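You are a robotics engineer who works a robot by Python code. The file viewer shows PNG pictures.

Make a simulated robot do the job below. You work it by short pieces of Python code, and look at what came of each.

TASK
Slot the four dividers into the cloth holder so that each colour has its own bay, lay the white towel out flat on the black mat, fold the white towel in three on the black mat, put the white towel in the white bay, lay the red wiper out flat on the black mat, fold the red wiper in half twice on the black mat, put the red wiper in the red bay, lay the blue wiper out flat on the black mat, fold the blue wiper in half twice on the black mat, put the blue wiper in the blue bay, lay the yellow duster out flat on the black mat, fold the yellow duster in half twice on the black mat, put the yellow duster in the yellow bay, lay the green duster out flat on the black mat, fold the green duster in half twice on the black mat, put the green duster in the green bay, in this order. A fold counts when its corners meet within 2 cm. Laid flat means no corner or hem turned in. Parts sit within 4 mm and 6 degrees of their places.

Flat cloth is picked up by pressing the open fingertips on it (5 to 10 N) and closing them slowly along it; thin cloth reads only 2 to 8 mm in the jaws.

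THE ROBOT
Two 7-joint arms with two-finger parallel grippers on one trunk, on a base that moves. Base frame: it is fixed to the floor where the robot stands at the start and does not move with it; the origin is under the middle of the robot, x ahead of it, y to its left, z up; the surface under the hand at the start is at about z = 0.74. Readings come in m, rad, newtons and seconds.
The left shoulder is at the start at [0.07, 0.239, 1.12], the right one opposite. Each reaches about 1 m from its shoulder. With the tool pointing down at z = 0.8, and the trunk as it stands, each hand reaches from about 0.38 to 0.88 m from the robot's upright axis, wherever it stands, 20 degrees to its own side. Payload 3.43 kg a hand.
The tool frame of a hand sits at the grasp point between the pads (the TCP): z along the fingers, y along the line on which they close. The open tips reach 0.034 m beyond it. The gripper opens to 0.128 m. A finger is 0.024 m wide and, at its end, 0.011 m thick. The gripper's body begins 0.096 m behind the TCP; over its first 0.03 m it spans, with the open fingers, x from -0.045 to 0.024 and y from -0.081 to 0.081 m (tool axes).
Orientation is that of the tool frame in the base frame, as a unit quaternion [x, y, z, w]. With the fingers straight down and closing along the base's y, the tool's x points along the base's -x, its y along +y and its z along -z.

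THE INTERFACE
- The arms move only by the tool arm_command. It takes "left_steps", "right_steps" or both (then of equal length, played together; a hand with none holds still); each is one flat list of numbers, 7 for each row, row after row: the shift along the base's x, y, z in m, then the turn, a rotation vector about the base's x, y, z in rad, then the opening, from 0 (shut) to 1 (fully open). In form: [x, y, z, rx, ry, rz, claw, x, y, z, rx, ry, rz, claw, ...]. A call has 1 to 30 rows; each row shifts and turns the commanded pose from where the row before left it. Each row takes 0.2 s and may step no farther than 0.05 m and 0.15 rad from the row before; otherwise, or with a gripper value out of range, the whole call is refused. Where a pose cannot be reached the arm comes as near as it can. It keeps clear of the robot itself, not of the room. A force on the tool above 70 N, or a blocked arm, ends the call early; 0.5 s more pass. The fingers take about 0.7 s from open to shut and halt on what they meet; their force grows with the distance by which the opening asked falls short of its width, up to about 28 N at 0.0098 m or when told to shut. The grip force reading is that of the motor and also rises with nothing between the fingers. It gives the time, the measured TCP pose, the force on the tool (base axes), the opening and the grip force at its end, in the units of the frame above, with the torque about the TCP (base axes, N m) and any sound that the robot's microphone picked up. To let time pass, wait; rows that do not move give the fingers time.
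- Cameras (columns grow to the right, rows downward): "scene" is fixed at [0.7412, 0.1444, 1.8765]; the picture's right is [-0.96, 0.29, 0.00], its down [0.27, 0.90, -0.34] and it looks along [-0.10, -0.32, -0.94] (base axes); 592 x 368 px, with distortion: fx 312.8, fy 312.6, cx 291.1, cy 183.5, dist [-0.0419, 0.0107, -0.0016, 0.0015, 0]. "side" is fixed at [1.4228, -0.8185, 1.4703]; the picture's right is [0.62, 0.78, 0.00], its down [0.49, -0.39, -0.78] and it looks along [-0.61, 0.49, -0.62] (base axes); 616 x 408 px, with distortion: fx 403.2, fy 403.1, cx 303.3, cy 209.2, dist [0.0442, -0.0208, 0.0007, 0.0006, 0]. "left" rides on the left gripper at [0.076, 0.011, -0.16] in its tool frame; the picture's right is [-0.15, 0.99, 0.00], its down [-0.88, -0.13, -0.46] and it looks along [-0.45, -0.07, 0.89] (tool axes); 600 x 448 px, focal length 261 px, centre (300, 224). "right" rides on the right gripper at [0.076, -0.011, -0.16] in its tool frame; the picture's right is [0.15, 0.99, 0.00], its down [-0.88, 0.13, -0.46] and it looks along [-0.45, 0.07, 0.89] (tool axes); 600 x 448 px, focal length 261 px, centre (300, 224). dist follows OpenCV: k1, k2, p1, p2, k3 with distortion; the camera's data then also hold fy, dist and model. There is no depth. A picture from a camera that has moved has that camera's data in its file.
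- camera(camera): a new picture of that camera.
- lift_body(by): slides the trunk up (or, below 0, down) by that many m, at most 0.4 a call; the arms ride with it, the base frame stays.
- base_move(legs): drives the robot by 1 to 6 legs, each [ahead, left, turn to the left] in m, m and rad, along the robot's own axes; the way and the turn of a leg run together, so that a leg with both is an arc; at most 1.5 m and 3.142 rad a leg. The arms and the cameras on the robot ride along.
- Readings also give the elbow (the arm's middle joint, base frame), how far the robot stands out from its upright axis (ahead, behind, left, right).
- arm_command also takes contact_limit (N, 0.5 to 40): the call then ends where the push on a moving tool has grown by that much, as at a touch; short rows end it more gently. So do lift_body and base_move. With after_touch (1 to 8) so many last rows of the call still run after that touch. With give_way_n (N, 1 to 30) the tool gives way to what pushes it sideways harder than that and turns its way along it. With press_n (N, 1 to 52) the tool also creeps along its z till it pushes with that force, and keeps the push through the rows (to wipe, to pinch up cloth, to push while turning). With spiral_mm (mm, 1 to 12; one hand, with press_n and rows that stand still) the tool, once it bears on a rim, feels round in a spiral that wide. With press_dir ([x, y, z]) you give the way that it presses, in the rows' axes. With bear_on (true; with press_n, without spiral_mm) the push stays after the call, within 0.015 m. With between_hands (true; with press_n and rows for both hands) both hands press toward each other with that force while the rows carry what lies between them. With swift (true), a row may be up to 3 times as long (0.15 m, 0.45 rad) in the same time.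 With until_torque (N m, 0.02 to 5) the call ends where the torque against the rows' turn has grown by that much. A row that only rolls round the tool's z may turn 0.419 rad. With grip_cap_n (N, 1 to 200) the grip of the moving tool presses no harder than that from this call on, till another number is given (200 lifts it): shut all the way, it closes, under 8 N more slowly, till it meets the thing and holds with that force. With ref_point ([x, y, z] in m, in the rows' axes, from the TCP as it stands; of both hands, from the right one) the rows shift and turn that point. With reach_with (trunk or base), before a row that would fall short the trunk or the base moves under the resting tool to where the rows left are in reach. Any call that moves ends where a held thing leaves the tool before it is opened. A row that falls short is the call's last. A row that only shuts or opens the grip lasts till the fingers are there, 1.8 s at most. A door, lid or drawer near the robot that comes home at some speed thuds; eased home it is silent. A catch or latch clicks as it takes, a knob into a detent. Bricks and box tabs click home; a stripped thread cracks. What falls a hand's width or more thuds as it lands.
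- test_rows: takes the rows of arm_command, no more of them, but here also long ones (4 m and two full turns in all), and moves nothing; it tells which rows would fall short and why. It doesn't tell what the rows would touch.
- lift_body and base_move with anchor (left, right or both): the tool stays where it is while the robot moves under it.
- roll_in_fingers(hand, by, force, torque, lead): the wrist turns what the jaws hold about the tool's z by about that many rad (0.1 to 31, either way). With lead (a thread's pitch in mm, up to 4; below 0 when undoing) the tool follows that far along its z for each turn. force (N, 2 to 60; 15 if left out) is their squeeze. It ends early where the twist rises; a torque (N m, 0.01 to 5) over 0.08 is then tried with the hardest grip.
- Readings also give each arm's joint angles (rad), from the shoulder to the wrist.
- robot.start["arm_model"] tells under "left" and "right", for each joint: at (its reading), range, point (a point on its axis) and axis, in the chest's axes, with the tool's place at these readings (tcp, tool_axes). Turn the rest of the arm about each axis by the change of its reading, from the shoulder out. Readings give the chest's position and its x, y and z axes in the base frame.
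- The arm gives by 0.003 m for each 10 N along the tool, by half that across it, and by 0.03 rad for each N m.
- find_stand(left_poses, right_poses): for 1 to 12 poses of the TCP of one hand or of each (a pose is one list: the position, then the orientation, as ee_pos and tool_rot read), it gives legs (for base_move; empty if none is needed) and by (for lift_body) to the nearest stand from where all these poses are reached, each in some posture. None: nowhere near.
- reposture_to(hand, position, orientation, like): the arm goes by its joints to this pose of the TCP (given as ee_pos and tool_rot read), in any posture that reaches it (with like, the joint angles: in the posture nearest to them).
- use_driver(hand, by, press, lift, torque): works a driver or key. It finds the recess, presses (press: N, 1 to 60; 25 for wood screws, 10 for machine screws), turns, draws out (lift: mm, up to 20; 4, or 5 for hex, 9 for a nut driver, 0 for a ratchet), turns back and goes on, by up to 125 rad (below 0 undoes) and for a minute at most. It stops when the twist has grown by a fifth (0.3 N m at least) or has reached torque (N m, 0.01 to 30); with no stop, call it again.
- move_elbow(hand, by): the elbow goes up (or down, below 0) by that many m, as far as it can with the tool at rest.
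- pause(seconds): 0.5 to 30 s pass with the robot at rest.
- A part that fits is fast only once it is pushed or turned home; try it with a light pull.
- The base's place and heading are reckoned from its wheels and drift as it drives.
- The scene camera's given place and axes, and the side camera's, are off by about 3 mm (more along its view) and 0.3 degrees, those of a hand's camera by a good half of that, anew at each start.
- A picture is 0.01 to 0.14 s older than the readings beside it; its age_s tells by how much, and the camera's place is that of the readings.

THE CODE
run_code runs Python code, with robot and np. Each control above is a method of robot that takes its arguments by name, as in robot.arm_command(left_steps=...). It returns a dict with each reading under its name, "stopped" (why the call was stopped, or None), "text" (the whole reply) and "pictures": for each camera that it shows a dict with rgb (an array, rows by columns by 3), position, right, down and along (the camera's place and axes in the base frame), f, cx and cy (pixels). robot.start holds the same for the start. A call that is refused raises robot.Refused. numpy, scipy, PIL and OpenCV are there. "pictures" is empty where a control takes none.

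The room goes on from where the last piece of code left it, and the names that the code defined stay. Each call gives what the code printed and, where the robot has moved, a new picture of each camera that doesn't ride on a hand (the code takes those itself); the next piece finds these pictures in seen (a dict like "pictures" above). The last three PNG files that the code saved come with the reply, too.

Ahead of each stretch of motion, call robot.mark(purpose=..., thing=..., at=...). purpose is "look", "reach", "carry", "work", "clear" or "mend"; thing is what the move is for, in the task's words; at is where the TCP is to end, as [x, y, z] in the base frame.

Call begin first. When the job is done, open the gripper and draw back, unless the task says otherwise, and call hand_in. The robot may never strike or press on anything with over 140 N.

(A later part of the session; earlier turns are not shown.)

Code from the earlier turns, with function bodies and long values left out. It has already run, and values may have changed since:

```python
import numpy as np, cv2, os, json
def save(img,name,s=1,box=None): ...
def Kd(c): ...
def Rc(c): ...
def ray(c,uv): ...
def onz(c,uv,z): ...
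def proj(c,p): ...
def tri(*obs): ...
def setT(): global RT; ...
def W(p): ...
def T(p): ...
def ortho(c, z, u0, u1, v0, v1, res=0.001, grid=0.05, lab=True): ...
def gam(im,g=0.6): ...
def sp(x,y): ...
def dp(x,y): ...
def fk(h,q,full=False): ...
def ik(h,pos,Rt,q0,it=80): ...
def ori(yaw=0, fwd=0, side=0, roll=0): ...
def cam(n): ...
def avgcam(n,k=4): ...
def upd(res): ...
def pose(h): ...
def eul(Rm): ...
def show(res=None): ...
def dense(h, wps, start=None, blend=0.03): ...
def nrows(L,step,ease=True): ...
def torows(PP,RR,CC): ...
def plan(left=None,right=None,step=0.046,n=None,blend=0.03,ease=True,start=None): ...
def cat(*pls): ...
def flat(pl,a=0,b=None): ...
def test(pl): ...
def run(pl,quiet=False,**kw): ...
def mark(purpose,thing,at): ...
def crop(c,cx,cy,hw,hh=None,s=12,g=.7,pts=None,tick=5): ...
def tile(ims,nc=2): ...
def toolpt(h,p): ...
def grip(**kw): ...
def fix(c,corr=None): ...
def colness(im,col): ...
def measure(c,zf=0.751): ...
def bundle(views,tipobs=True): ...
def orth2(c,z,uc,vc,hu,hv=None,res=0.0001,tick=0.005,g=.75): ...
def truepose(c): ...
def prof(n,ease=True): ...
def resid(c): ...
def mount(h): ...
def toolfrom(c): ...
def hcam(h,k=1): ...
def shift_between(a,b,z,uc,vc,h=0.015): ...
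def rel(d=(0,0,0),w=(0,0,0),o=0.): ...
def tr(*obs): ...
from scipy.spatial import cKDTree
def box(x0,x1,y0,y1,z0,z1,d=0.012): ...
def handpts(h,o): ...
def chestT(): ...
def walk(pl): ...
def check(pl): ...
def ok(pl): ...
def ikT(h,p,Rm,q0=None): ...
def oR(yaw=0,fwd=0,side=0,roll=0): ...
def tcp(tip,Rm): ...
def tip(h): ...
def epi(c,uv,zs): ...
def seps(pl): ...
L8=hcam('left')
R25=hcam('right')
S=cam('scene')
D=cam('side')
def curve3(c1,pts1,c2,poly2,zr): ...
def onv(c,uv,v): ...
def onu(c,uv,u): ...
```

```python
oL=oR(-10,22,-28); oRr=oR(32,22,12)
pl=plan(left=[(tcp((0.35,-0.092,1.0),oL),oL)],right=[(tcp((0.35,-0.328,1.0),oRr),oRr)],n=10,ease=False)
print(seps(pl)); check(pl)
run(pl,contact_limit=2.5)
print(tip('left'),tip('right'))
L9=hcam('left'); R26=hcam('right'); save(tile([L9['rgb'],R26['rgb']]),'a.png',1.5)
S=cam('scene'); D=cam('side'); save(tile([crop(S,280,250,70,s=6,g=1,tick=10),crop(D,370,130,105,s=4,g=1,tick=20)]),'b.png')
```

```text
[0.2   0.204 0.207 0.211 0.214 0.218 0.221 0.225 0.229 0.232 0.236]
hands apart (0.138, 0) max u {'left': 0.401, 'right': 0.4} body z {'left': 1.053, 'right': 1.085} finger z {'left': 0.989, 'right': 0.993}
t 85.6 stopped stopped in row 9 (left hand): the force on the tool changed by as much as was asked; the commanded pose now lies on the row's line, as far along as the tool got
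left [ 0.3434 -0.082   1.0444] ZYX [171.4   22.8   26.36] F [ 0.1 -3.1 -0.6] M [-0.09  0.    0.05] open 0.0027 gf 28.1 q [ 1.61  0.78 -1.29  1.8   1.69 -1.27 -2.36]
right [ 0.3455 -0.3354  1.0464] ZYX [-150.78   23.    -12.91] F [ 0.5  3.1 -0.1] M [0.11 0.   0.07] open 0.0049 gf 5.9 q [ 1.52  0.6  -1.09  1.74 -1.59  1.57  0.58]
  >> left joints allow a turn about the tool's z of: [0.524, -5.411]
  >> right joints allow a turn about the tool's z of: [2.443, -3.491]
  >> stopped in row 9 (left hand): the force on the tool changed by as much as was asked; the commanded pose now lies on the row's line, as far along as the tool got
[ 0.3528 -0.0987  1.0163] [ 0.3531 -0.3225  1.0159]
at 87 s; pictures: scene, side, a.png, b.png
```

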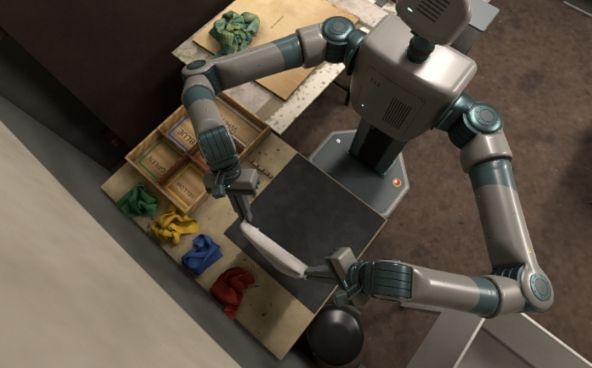

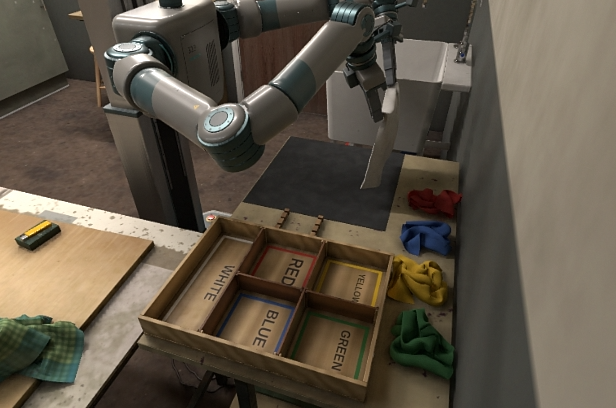

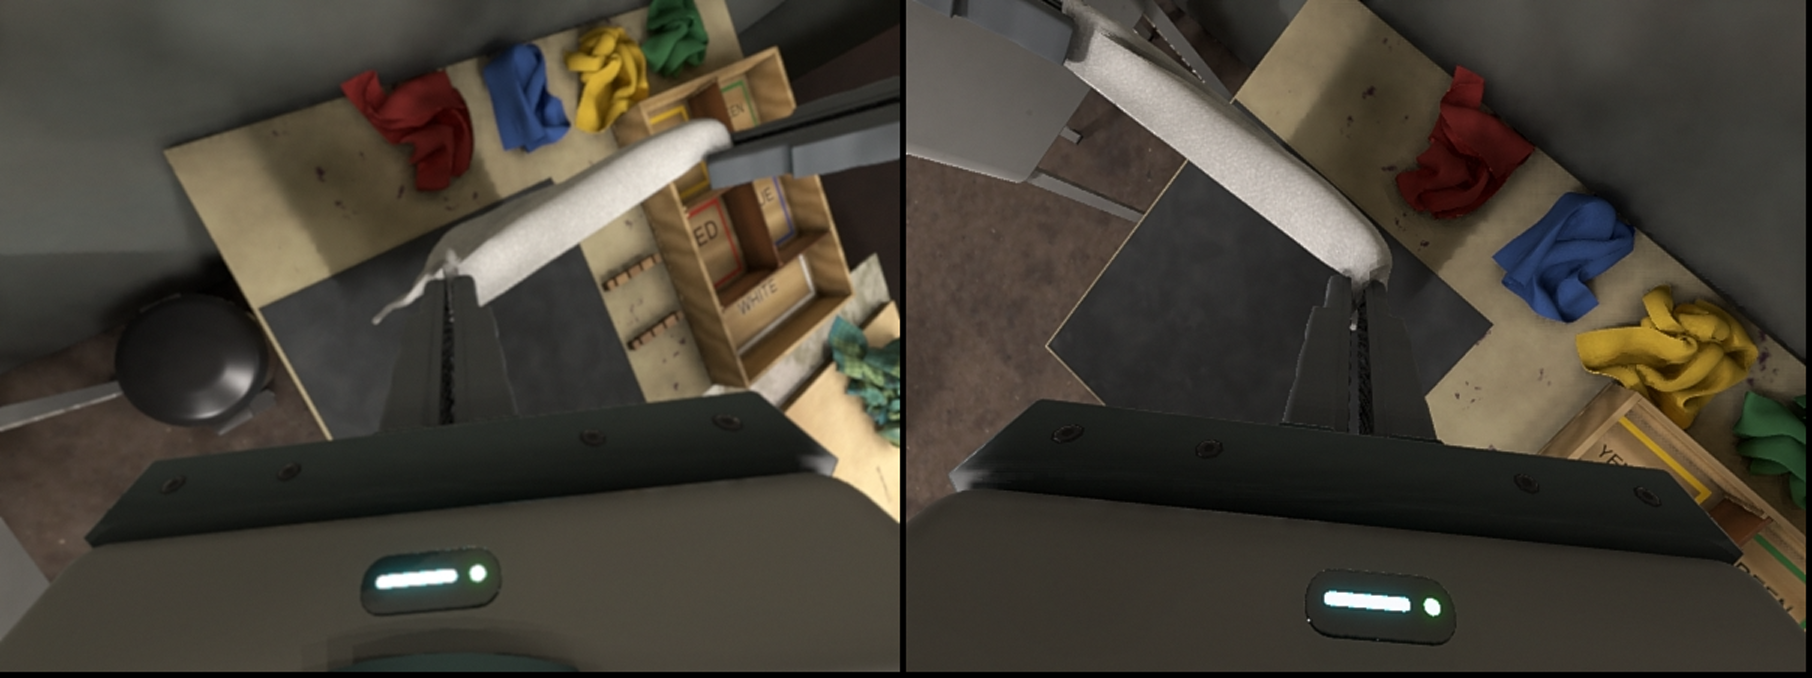

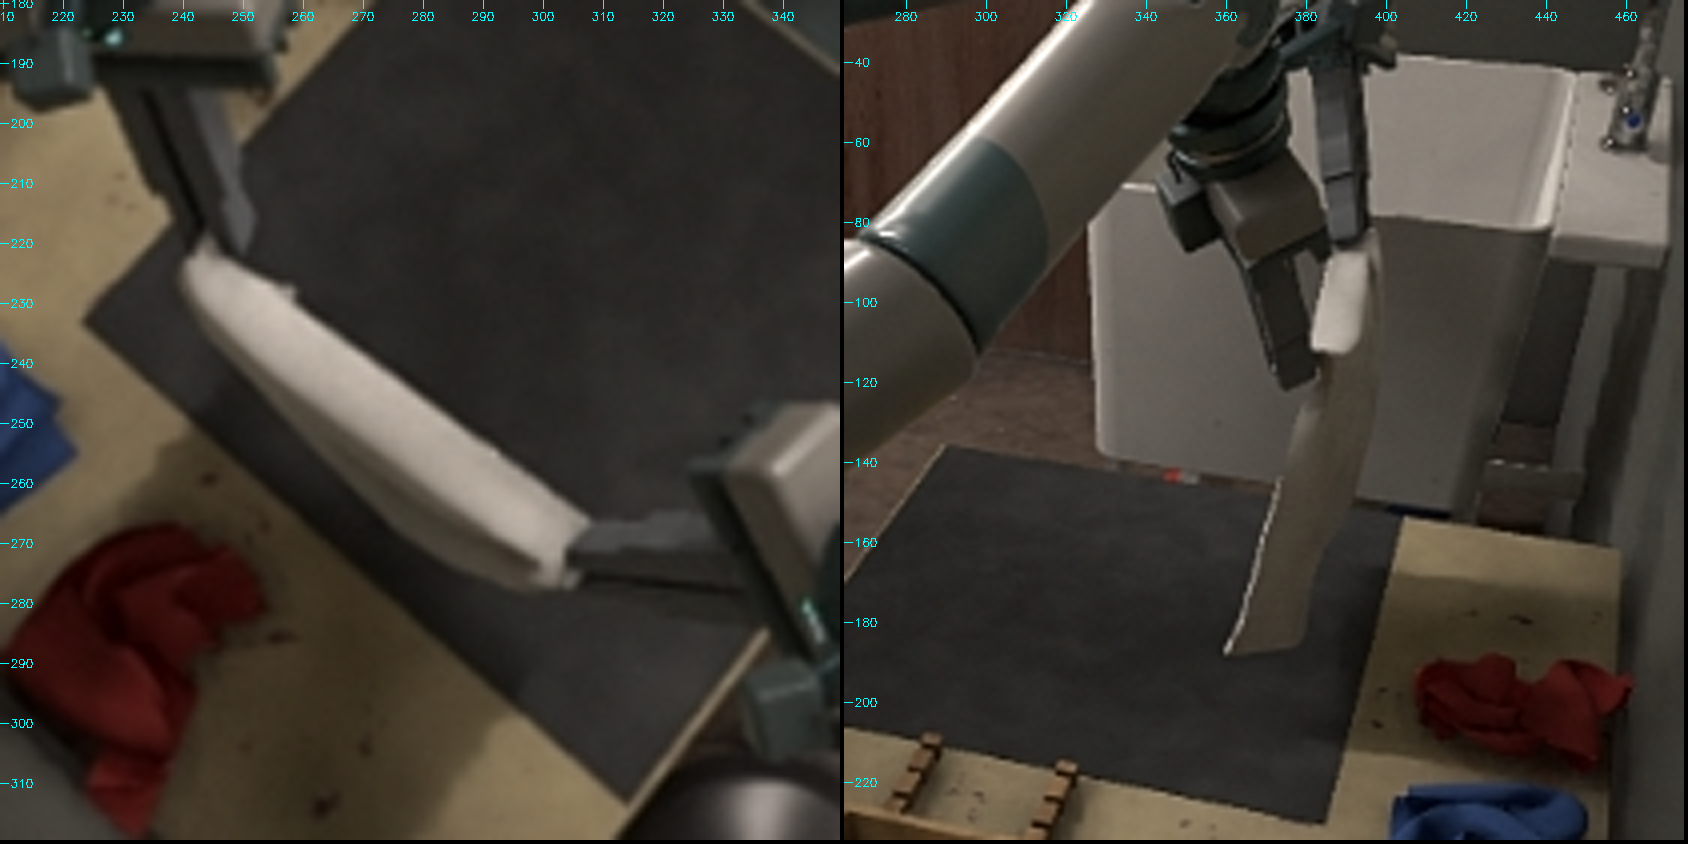

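```python
oL1=oR(-10,20,-28); oR1=oR(32,20,12); oL2=oR(-15,3,-33); oR2=oR(42,8,6)
pl=plan(left=[(tcp((0.385,-0.10,0.975),oL1),oL1),(tcp((0.25,-0.10,0.855),oR(-12,12,-30)),oR(-12,12,-30)),(tcp((0.15,-0.10,0.777),oL2),oL2),(tcp((0.105,-0.10,0.759),oL2),oL2)],
        right=[(tcp((0.385,-0.321,0.975),oR1),oR1),(tcp((0.25,-0.321,0.855),oR(37,14,9)),oR(37,14,9)),(tcp((0.15,-0.321,0.775),oR2),oR2),(tcp((0.105,-0.321,0.753),oR2),oR2)],step=0.026,blend=0.04)
print(seps(pl))
if ok(pl):
    mark('work','white towel',(0.10,-0.21,0.787))
    run(pl)
    print(tip('left'),tip('right'))
    L10=hcam('left'); R27=hcam('right'); save(tile([L10['rgb'],R27['rgb']]),'a.png',1.5)
    S=cam('scene'); save(orth2(S,0.745,0.21,-0.21,0.23,res=0.0005,tick=0.05,g=.9),'b.png')
```

```text
[0.224 0.223 0.222 0.221 0.221 0.221 0.221 0.221 0.221 0.221 0.221 0.221 0.221 0.221 0.221 0.221 0.221 0.221 0.221]
hands apart (0.161, 17) max u {'left': 0.431, 'right': 0.429} body z {'left': 0.82, 'right': 0.866} finger z {'left': 0.75, 'right': 0.75}
rows 18 | every row is in reach
t 90.8 stopped None
left [ 0.1066 -0.0824  0.7889] ZYX [164.69   2.99  33.56] F [-0.4 -1.3  0.2] M [ 0.02 -0.01  0.06] open 0.0027 gf 28.1 q [ 1.16  1.   -1.48  2.26  1.56 -1.01 -2.28]
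right [ 0.103  -0.3276  0.7864] ZYX [-137.4     7.72   -5.78] F [ 0.2  2.8 -0.3] M [0.13 0.03 0.  ] open 0.0048 gf 6.3 q [ 1.14  0.65 -1.4   2.37 -1.93  1.58  0.92]
  >> left joints allow a turn about the tool's z of: [0.698, -5.236]
  >> right joints allow a turn about the tool's z of: [2.269, -4.014]
[ 0.1031 -0.1009  0.7606] [ 0.104  -0.322   0.7529]
at 91 s; pictures: scene, side, a.png, b.png
```

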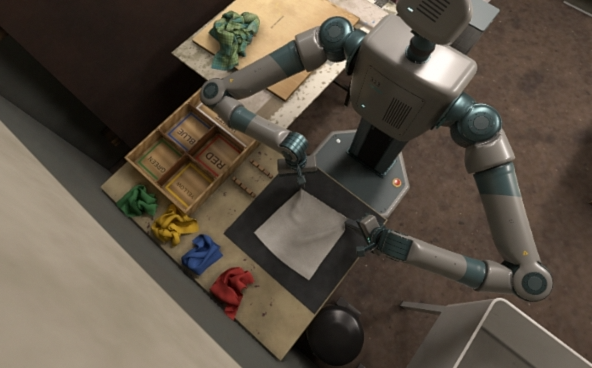

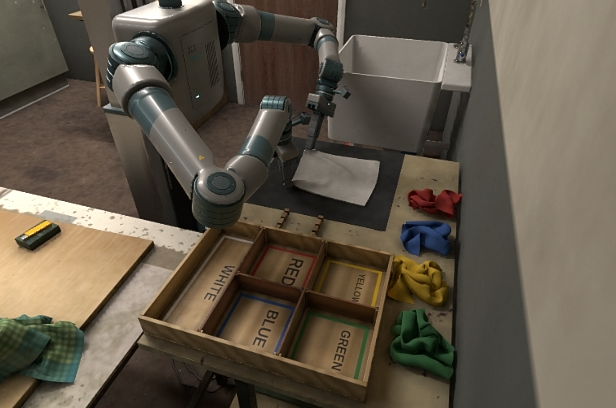

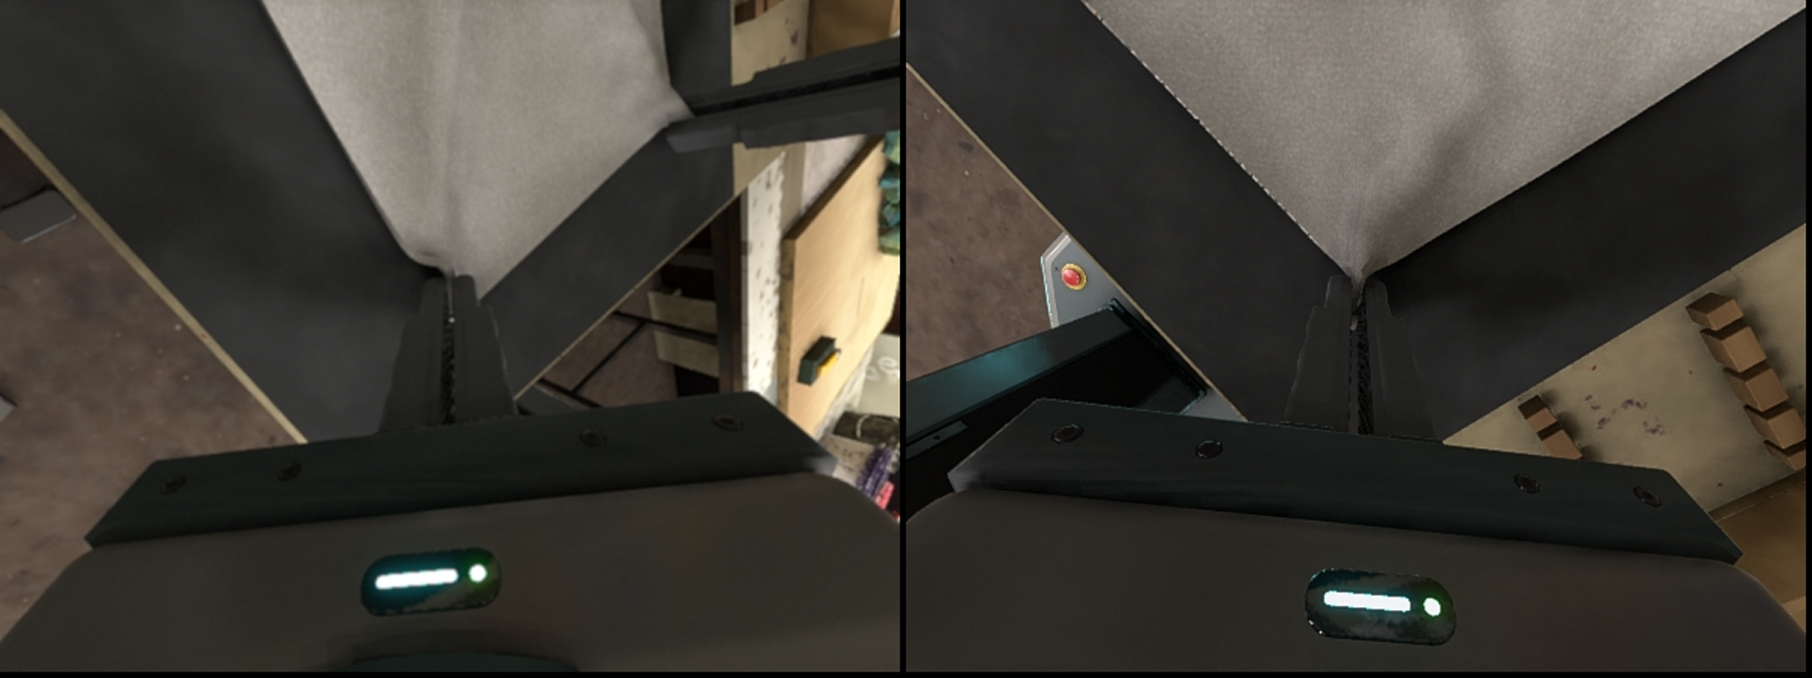

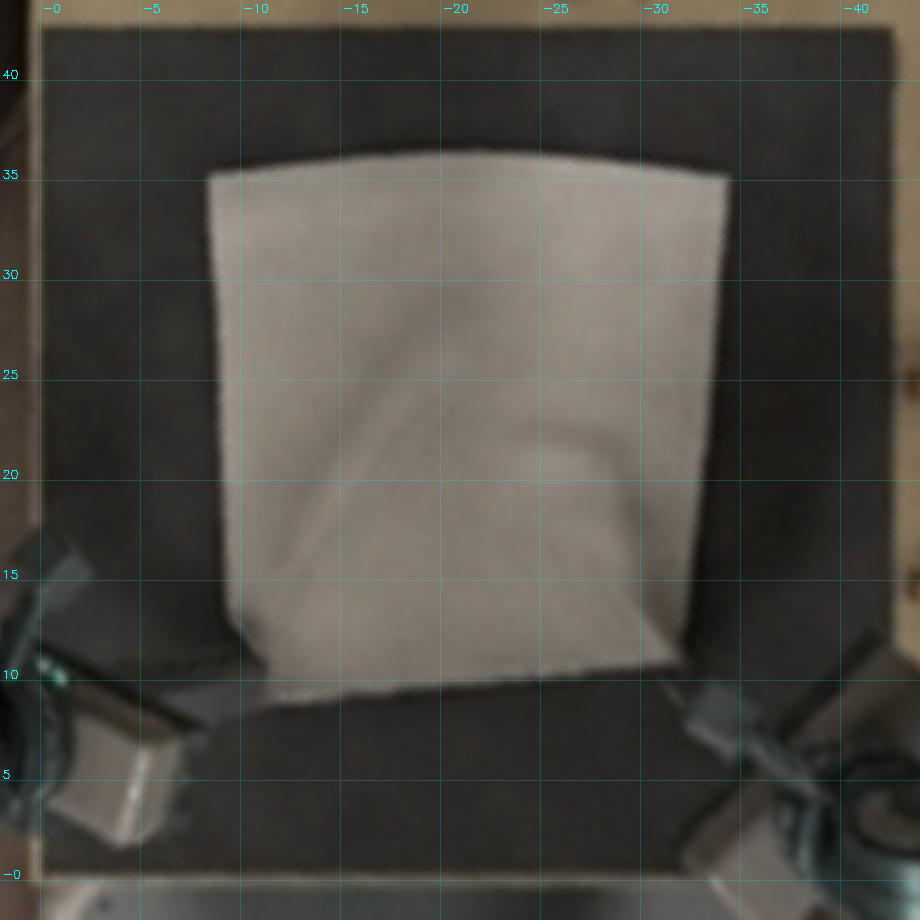

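```python
mark('clear','white towel',(0.10,-0.21,0.83))
pl={'left':[rel((0,0.001,0.001),o=0.018),rel((0,0.003,0.002),o=0.03)],'right':[rel((0,0,0),o=0.018),rel((0,0,0.001),o=0.03)]}
run(pl,quiet=True)
oL=oR(-5,3,-8); oRr=oR(15,3,3)
run(plan(left=[(tcp((0.10,-0.092,0.775),pose('left')[1]),),(tcp((0.11,-0.10,0.80),oL),oL,0.045)],right=[(tcp((0.102,-0.324,0.775),pose('right')[1]),),(tcp((0.11,-0.32,0.80),oRr),oRr,0.045)],step=0.04,blend=0.015))
L11=hcam('left'); R28=hcam('right'); save(tile([L11['rgb'],R28['rgb']]),'a.png',1.5)
S=avgcam('scene',2); save(orth2(S,0.745,0.21,-0.21,0.23,res=0.0005,tick=0.05,g=.9),'b.png')
```

```text
t 93.7 stopped None
left [ 0.1089 -0.0965  0.8341] ZYX [175.04   3.35   7.83] F [0.1 0.4 0.2] M [ 0.04  0.04 -0.01] open 0.0452 gf 0.1 q [ 1.39  0.74 -1.52  2.4   1.37 -1.48 -1.58]
right [ 0.1074 -0.3219  0.8324] ZYX [-165.06    3.01   -2.79] F [-0.2 -0.3 -0.5] M [-0.04 -0.   -0.03] open 0.0454 gf 0.0 q [ 1.25  0.56 -1.36  2.36 -1.79  1.73  1.49]
  >> left joints allow a turn about the tool's z of: [1.396, -4.712]
  >> right joints allow a turn about the tool's z of: [1.571, -4.538]
at 94 s; pictures: scene, side, a.png, b.png
```

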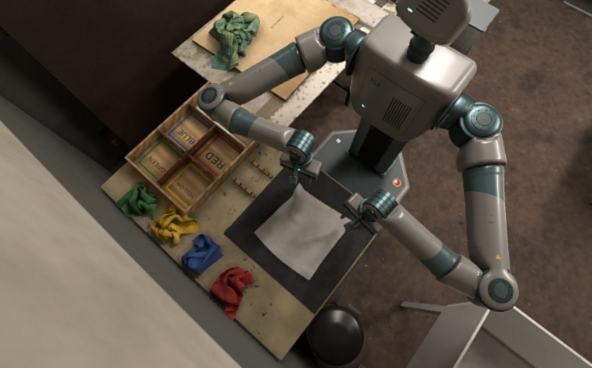

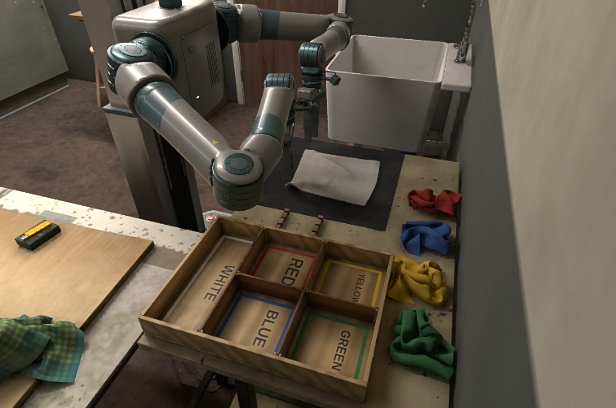

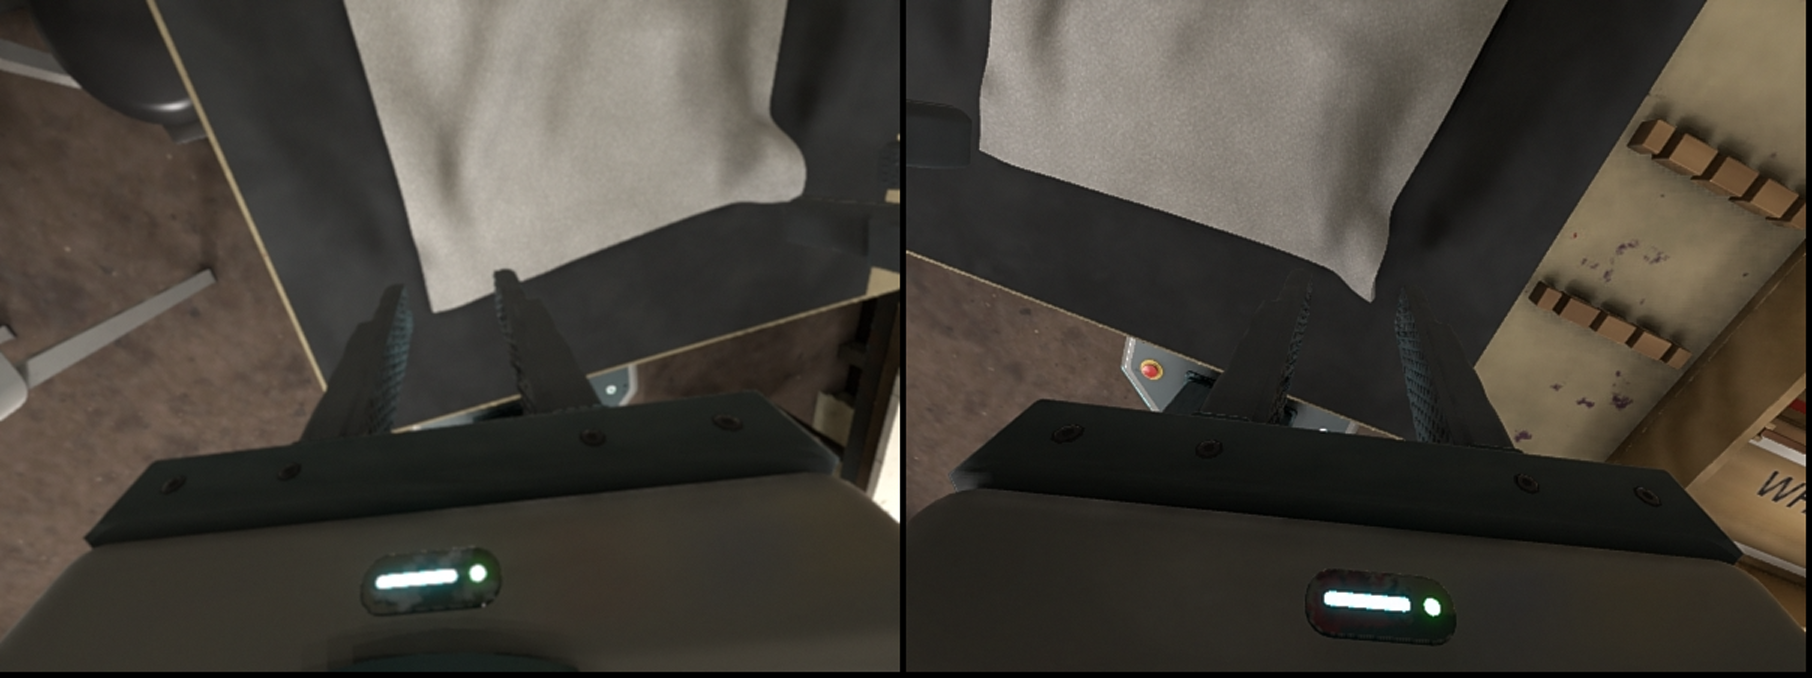

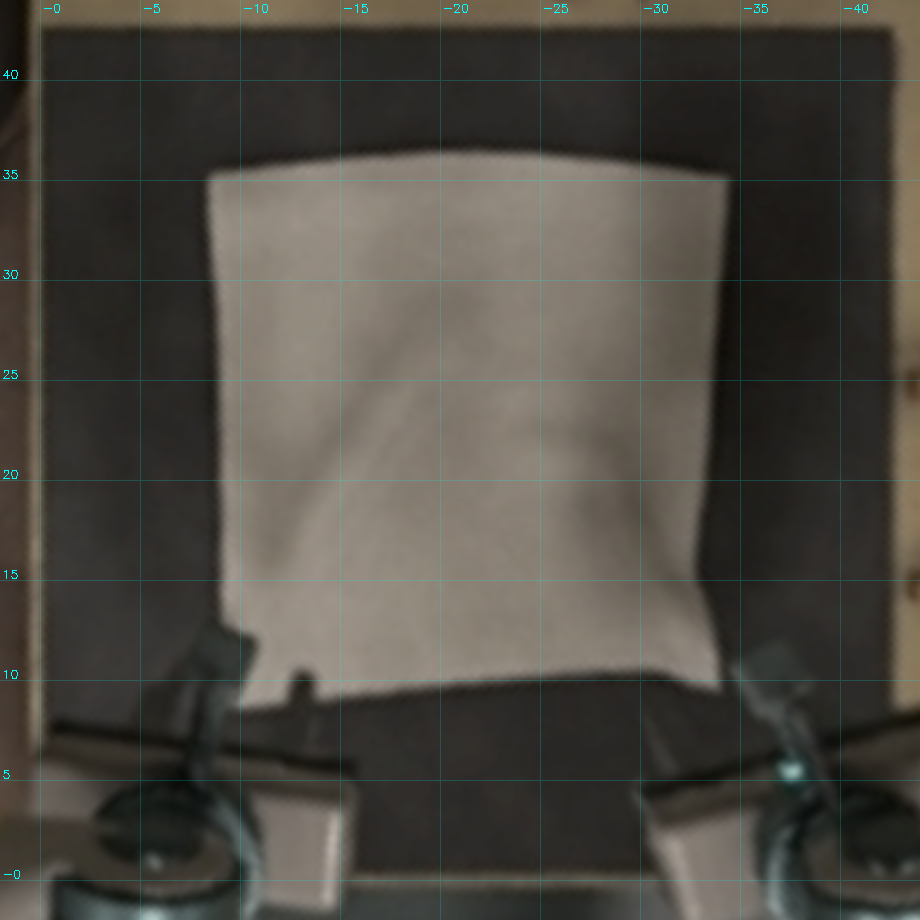

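```python
D=avgcam('side',2)
save(tile([crop(L11,510,110,45,s=9,tick=10,g=1),crop(R28,305,165,45,s=9,tick=10,g=1),crop(D,310,175,30,s=13,tick=10,g=1),orth2(R28,0.745,0.13,-0.30,0.08,res=0.0002,tick=0.02,g=1)],2),'a.png')
print('NL',tr((L11,(290,208)),(R28,(49,100))))
print('NR',tr((L11,(532,132)),(R28,(311,200))))
```

```text
NL (array([ 0.0874, -0.0907,  0.7542]), [1.04, 1.19])
NR (array([ 0.0996, -0.3358,  0.7611]), [0.1, 0.1])
at 94 s; pictures: a.png
```

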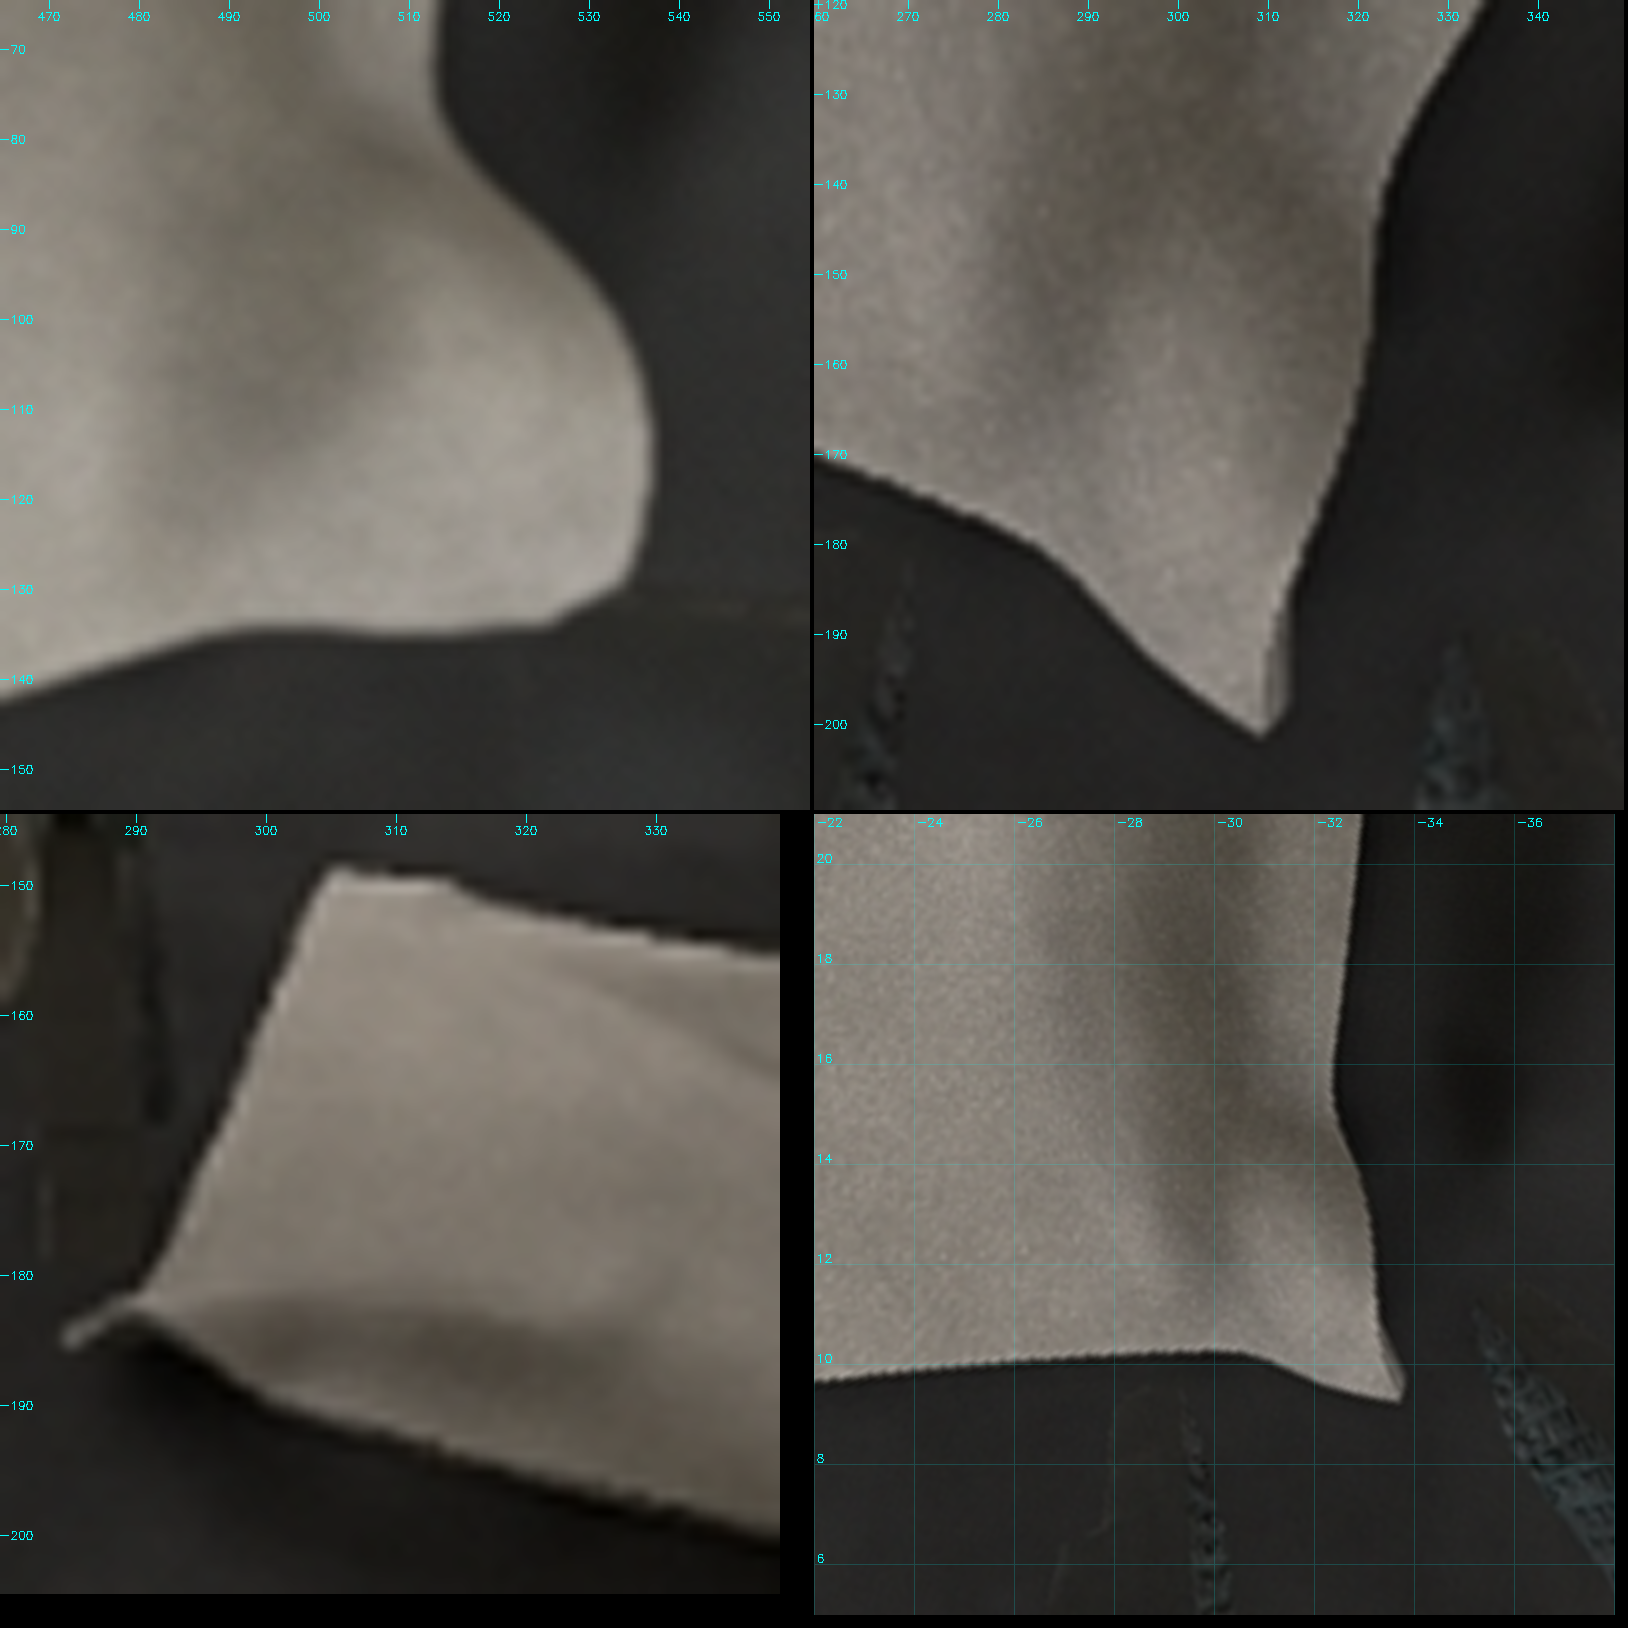

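```python
mark('work','white towel',(0.11,-0.325,0.78))
o=oR(35,0,0)
run(plan(right=[(tcp((0.117,-0.319,0.757),o),o,0.006)],step=0.025),quiet=True)
run({'right':[rel((0,0,-0.004),o=0.006)]*4},contact_limit=4)
print(tip('right'))
run({'right':[rel((-0.003,-0.004,0),o=0.006),rel((-0.003,-0.004,0),o=0.006),rel((-0.001,-0.001,0.012),o=0.006),rel((-0.003,-0.003,0.02),o=0.024)]})
R29=hcam('right'); L12=hcam('left'); D=avgcam('side',2)
save(tile([crop(L12,510,110,45,s=9,tick=10,g=1),crop(R29,305,165,90,s=4,tick=10,g=1),crop(D,310,175,30,s=13,tick=10,g=1),orth2(R29,0.745,0.13,-0.30,0.08,res=0.0002,tick=0.02,g=1)],2),'a.png')
```

```text
t 97.3 stopped stopped in row 4 (right hand): the force on the tool changed by as much as was asked; the commanded pose now lies on the row's line, as far along as the tool got
left [ 0.1088 -0.0963  0.8339] ZYX [175.14   3.12   7.78] F [-0.5  0.2 -0.7] M [ 0.02  0.03 -0.03] open 0.0452 gf 0.0 q [ 1.39  0.74 -1.52  2.4   1.37 -1.48 -1.58]
right [ 0.1177 -0.3196  0.7815] ZYX [-144.75   -0.19   -0.13] F [0.6 0.4 3.2] M [ 0.02 -0.01 -0.01] open 0.0058 gf 0.0 q [ 1.21  0.53 -1.46  2.26 -1.86  1.7   1.08]
  >> right joints allow a turn about the tool's z of: [1.92, -4.189]
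  >> stopped in row 4 (right hand): the force on the tool changed by as much as was asked; the commanded pose now lies on the row's line, as far along as the tool got
[ 0.1176 -0.3196  0.7475]
t 98.6 stopped None
left [ 0.109  -0.0965  0.834 ] ZYX [175.14   3.23   7.8 ] F [-0.4  0.4 -0.2] M [-0.    0.01 -0.01] open 0.0452 gf 0.0 q [ 1.39  0.74 -1.52  2.4   1.37 -1.48 -1.58]
right [ 0.1078 -0.3324  0.8117] ZYX [-144.75   -0.03   -0.16] F [ 0.1 -0.3  0.5] M [-0.01  0.01  0.  ] open 0.0239 gf 0.2 q [ 1.25  0.56 -1.42  2.32 -1.79  1.74  1.12]
  >> right joints allow a turn about the tool's z of: [1.92, -4.189]
at 99 s; pictures: scene, side, a.png
```

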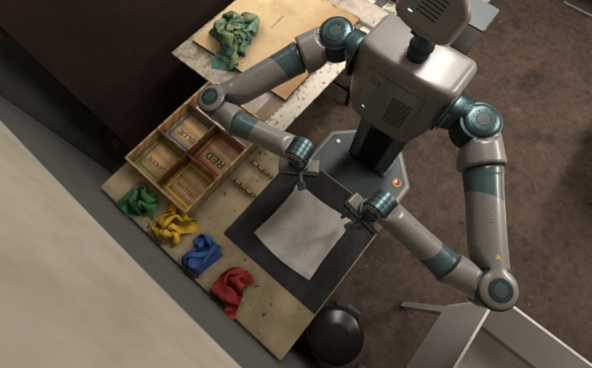

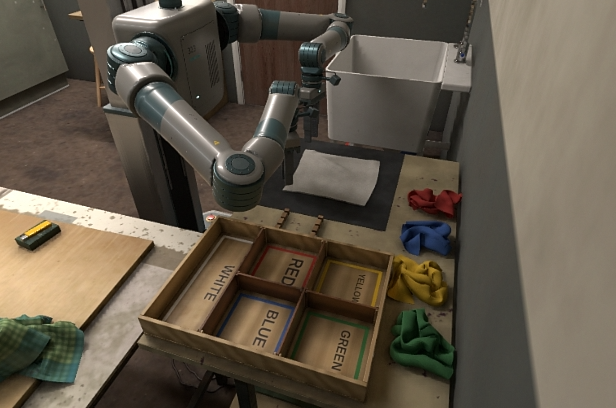

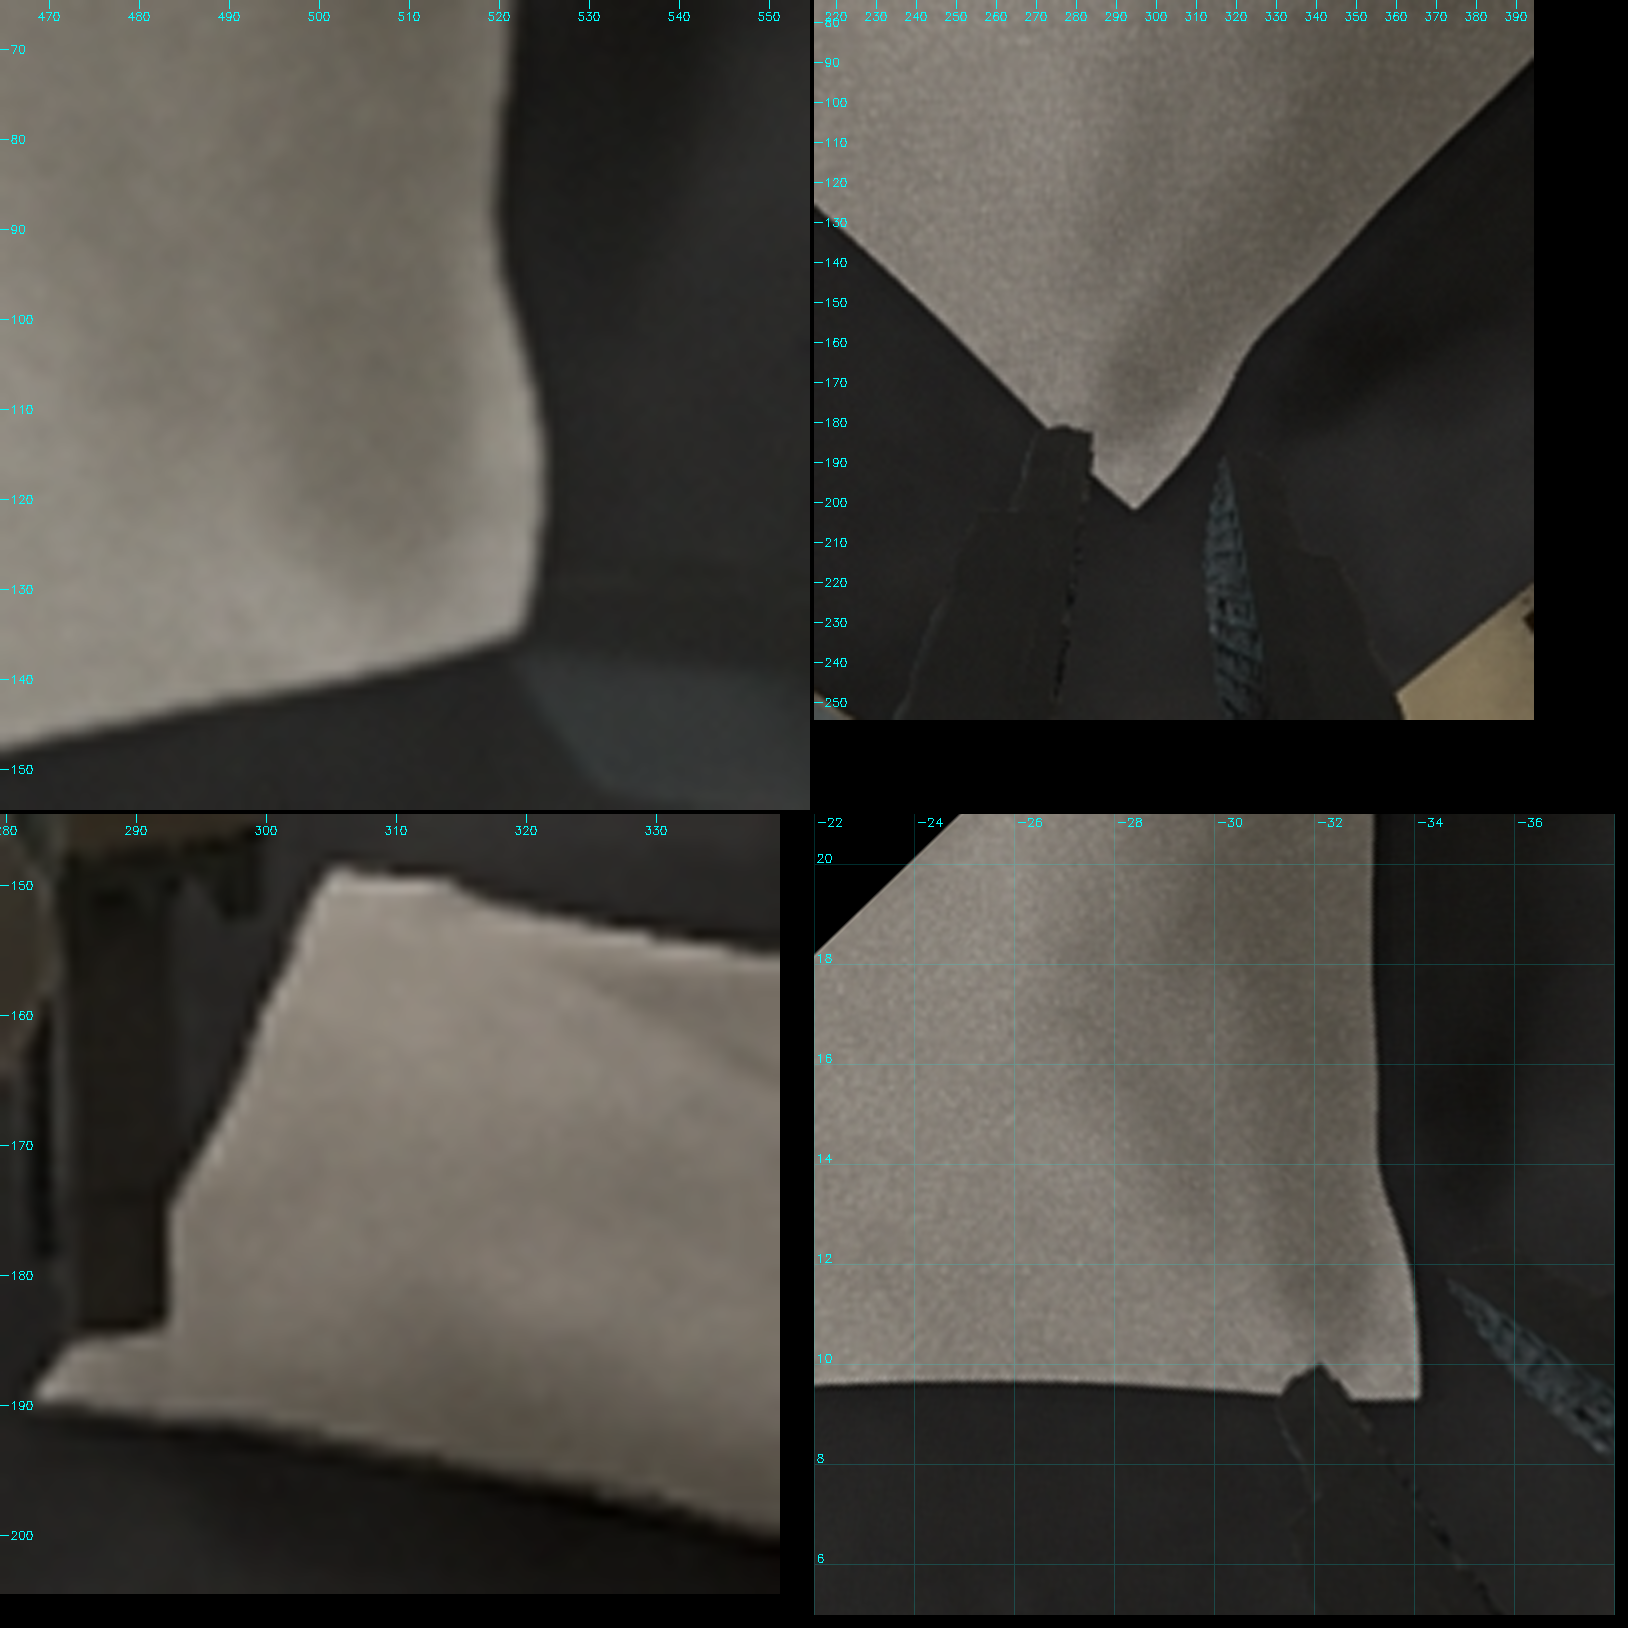

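```python
upd(robot.pause(seconds=1.0))
def oE(fwd=0,side=0,yaw=0): return ori(yaw,fwd,side,-90)
o=oE(5)
L12=hcam('left')
save(orth2(L12,0.750,0.12,-0.12,0.05,res=0.0002,tick=0.01,g=1),'b.png')
pl=plan(left=[(tcp((0.097,-0.105,0.775),o),o,0.028),(tcp((0.096,-0.105,0.757),o),)],right=[(tcp((0.101,-0.327,0.775),o),o,0.028),(tcp((0.101,-0.327,0.757),o),)],step=0.046,blend=0.015)
if ok(pl):
    mark('reach','white towel',(0.098,-0.216,0.78))
    run(pl)
    L13=hcam('left'); R30=hcam('right'); save(tile([L13['rgb'],R30['rgb']]),'a.png',1.5)
    print(tip('left'),tip('right'))
```

```text
hands apart (0.041, 7) max u {'left': 0.203, 'right': 0.197} body z {'left': 0.879, 'right': 0.879} finger z {'left': 0.754, 'right': 0.754}
rows 15 | every row is in reach
t 103.1 stopped None
left [ 0.0931 -0.1057  0.7904] ZYX [-90.17   0.11   5.02] F [-0.6  0.3  0.3] M [-0.    0.01 -0.01] open 0.0283 gf 0.0 q [ 1.21  0.61 -1.48  2.42  1.2  -1.74  0.18]
right [ 0.0977 -0.3279  0.7913] ZYX [-90.17   0.11   5.02] F [0.2 0.6 0.4] M [ 0.02  0.03 -0.01] open 0.0275 gf 0.2 q [ 1.29  0.54 -1.56  2.38 -1.92  1.67  0.26]
  >> left joints allow a turn about the tool's z of: [3.316, -2.967]
  >> right joints allow a turn about the tool's z of: [2.793, -3.491]
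[ 0.0961 -0.1056  0.7565] [ 0.1007 -0.3279  0.7574]
at 103 s; pictures: scene, side, b.png, a.png
```

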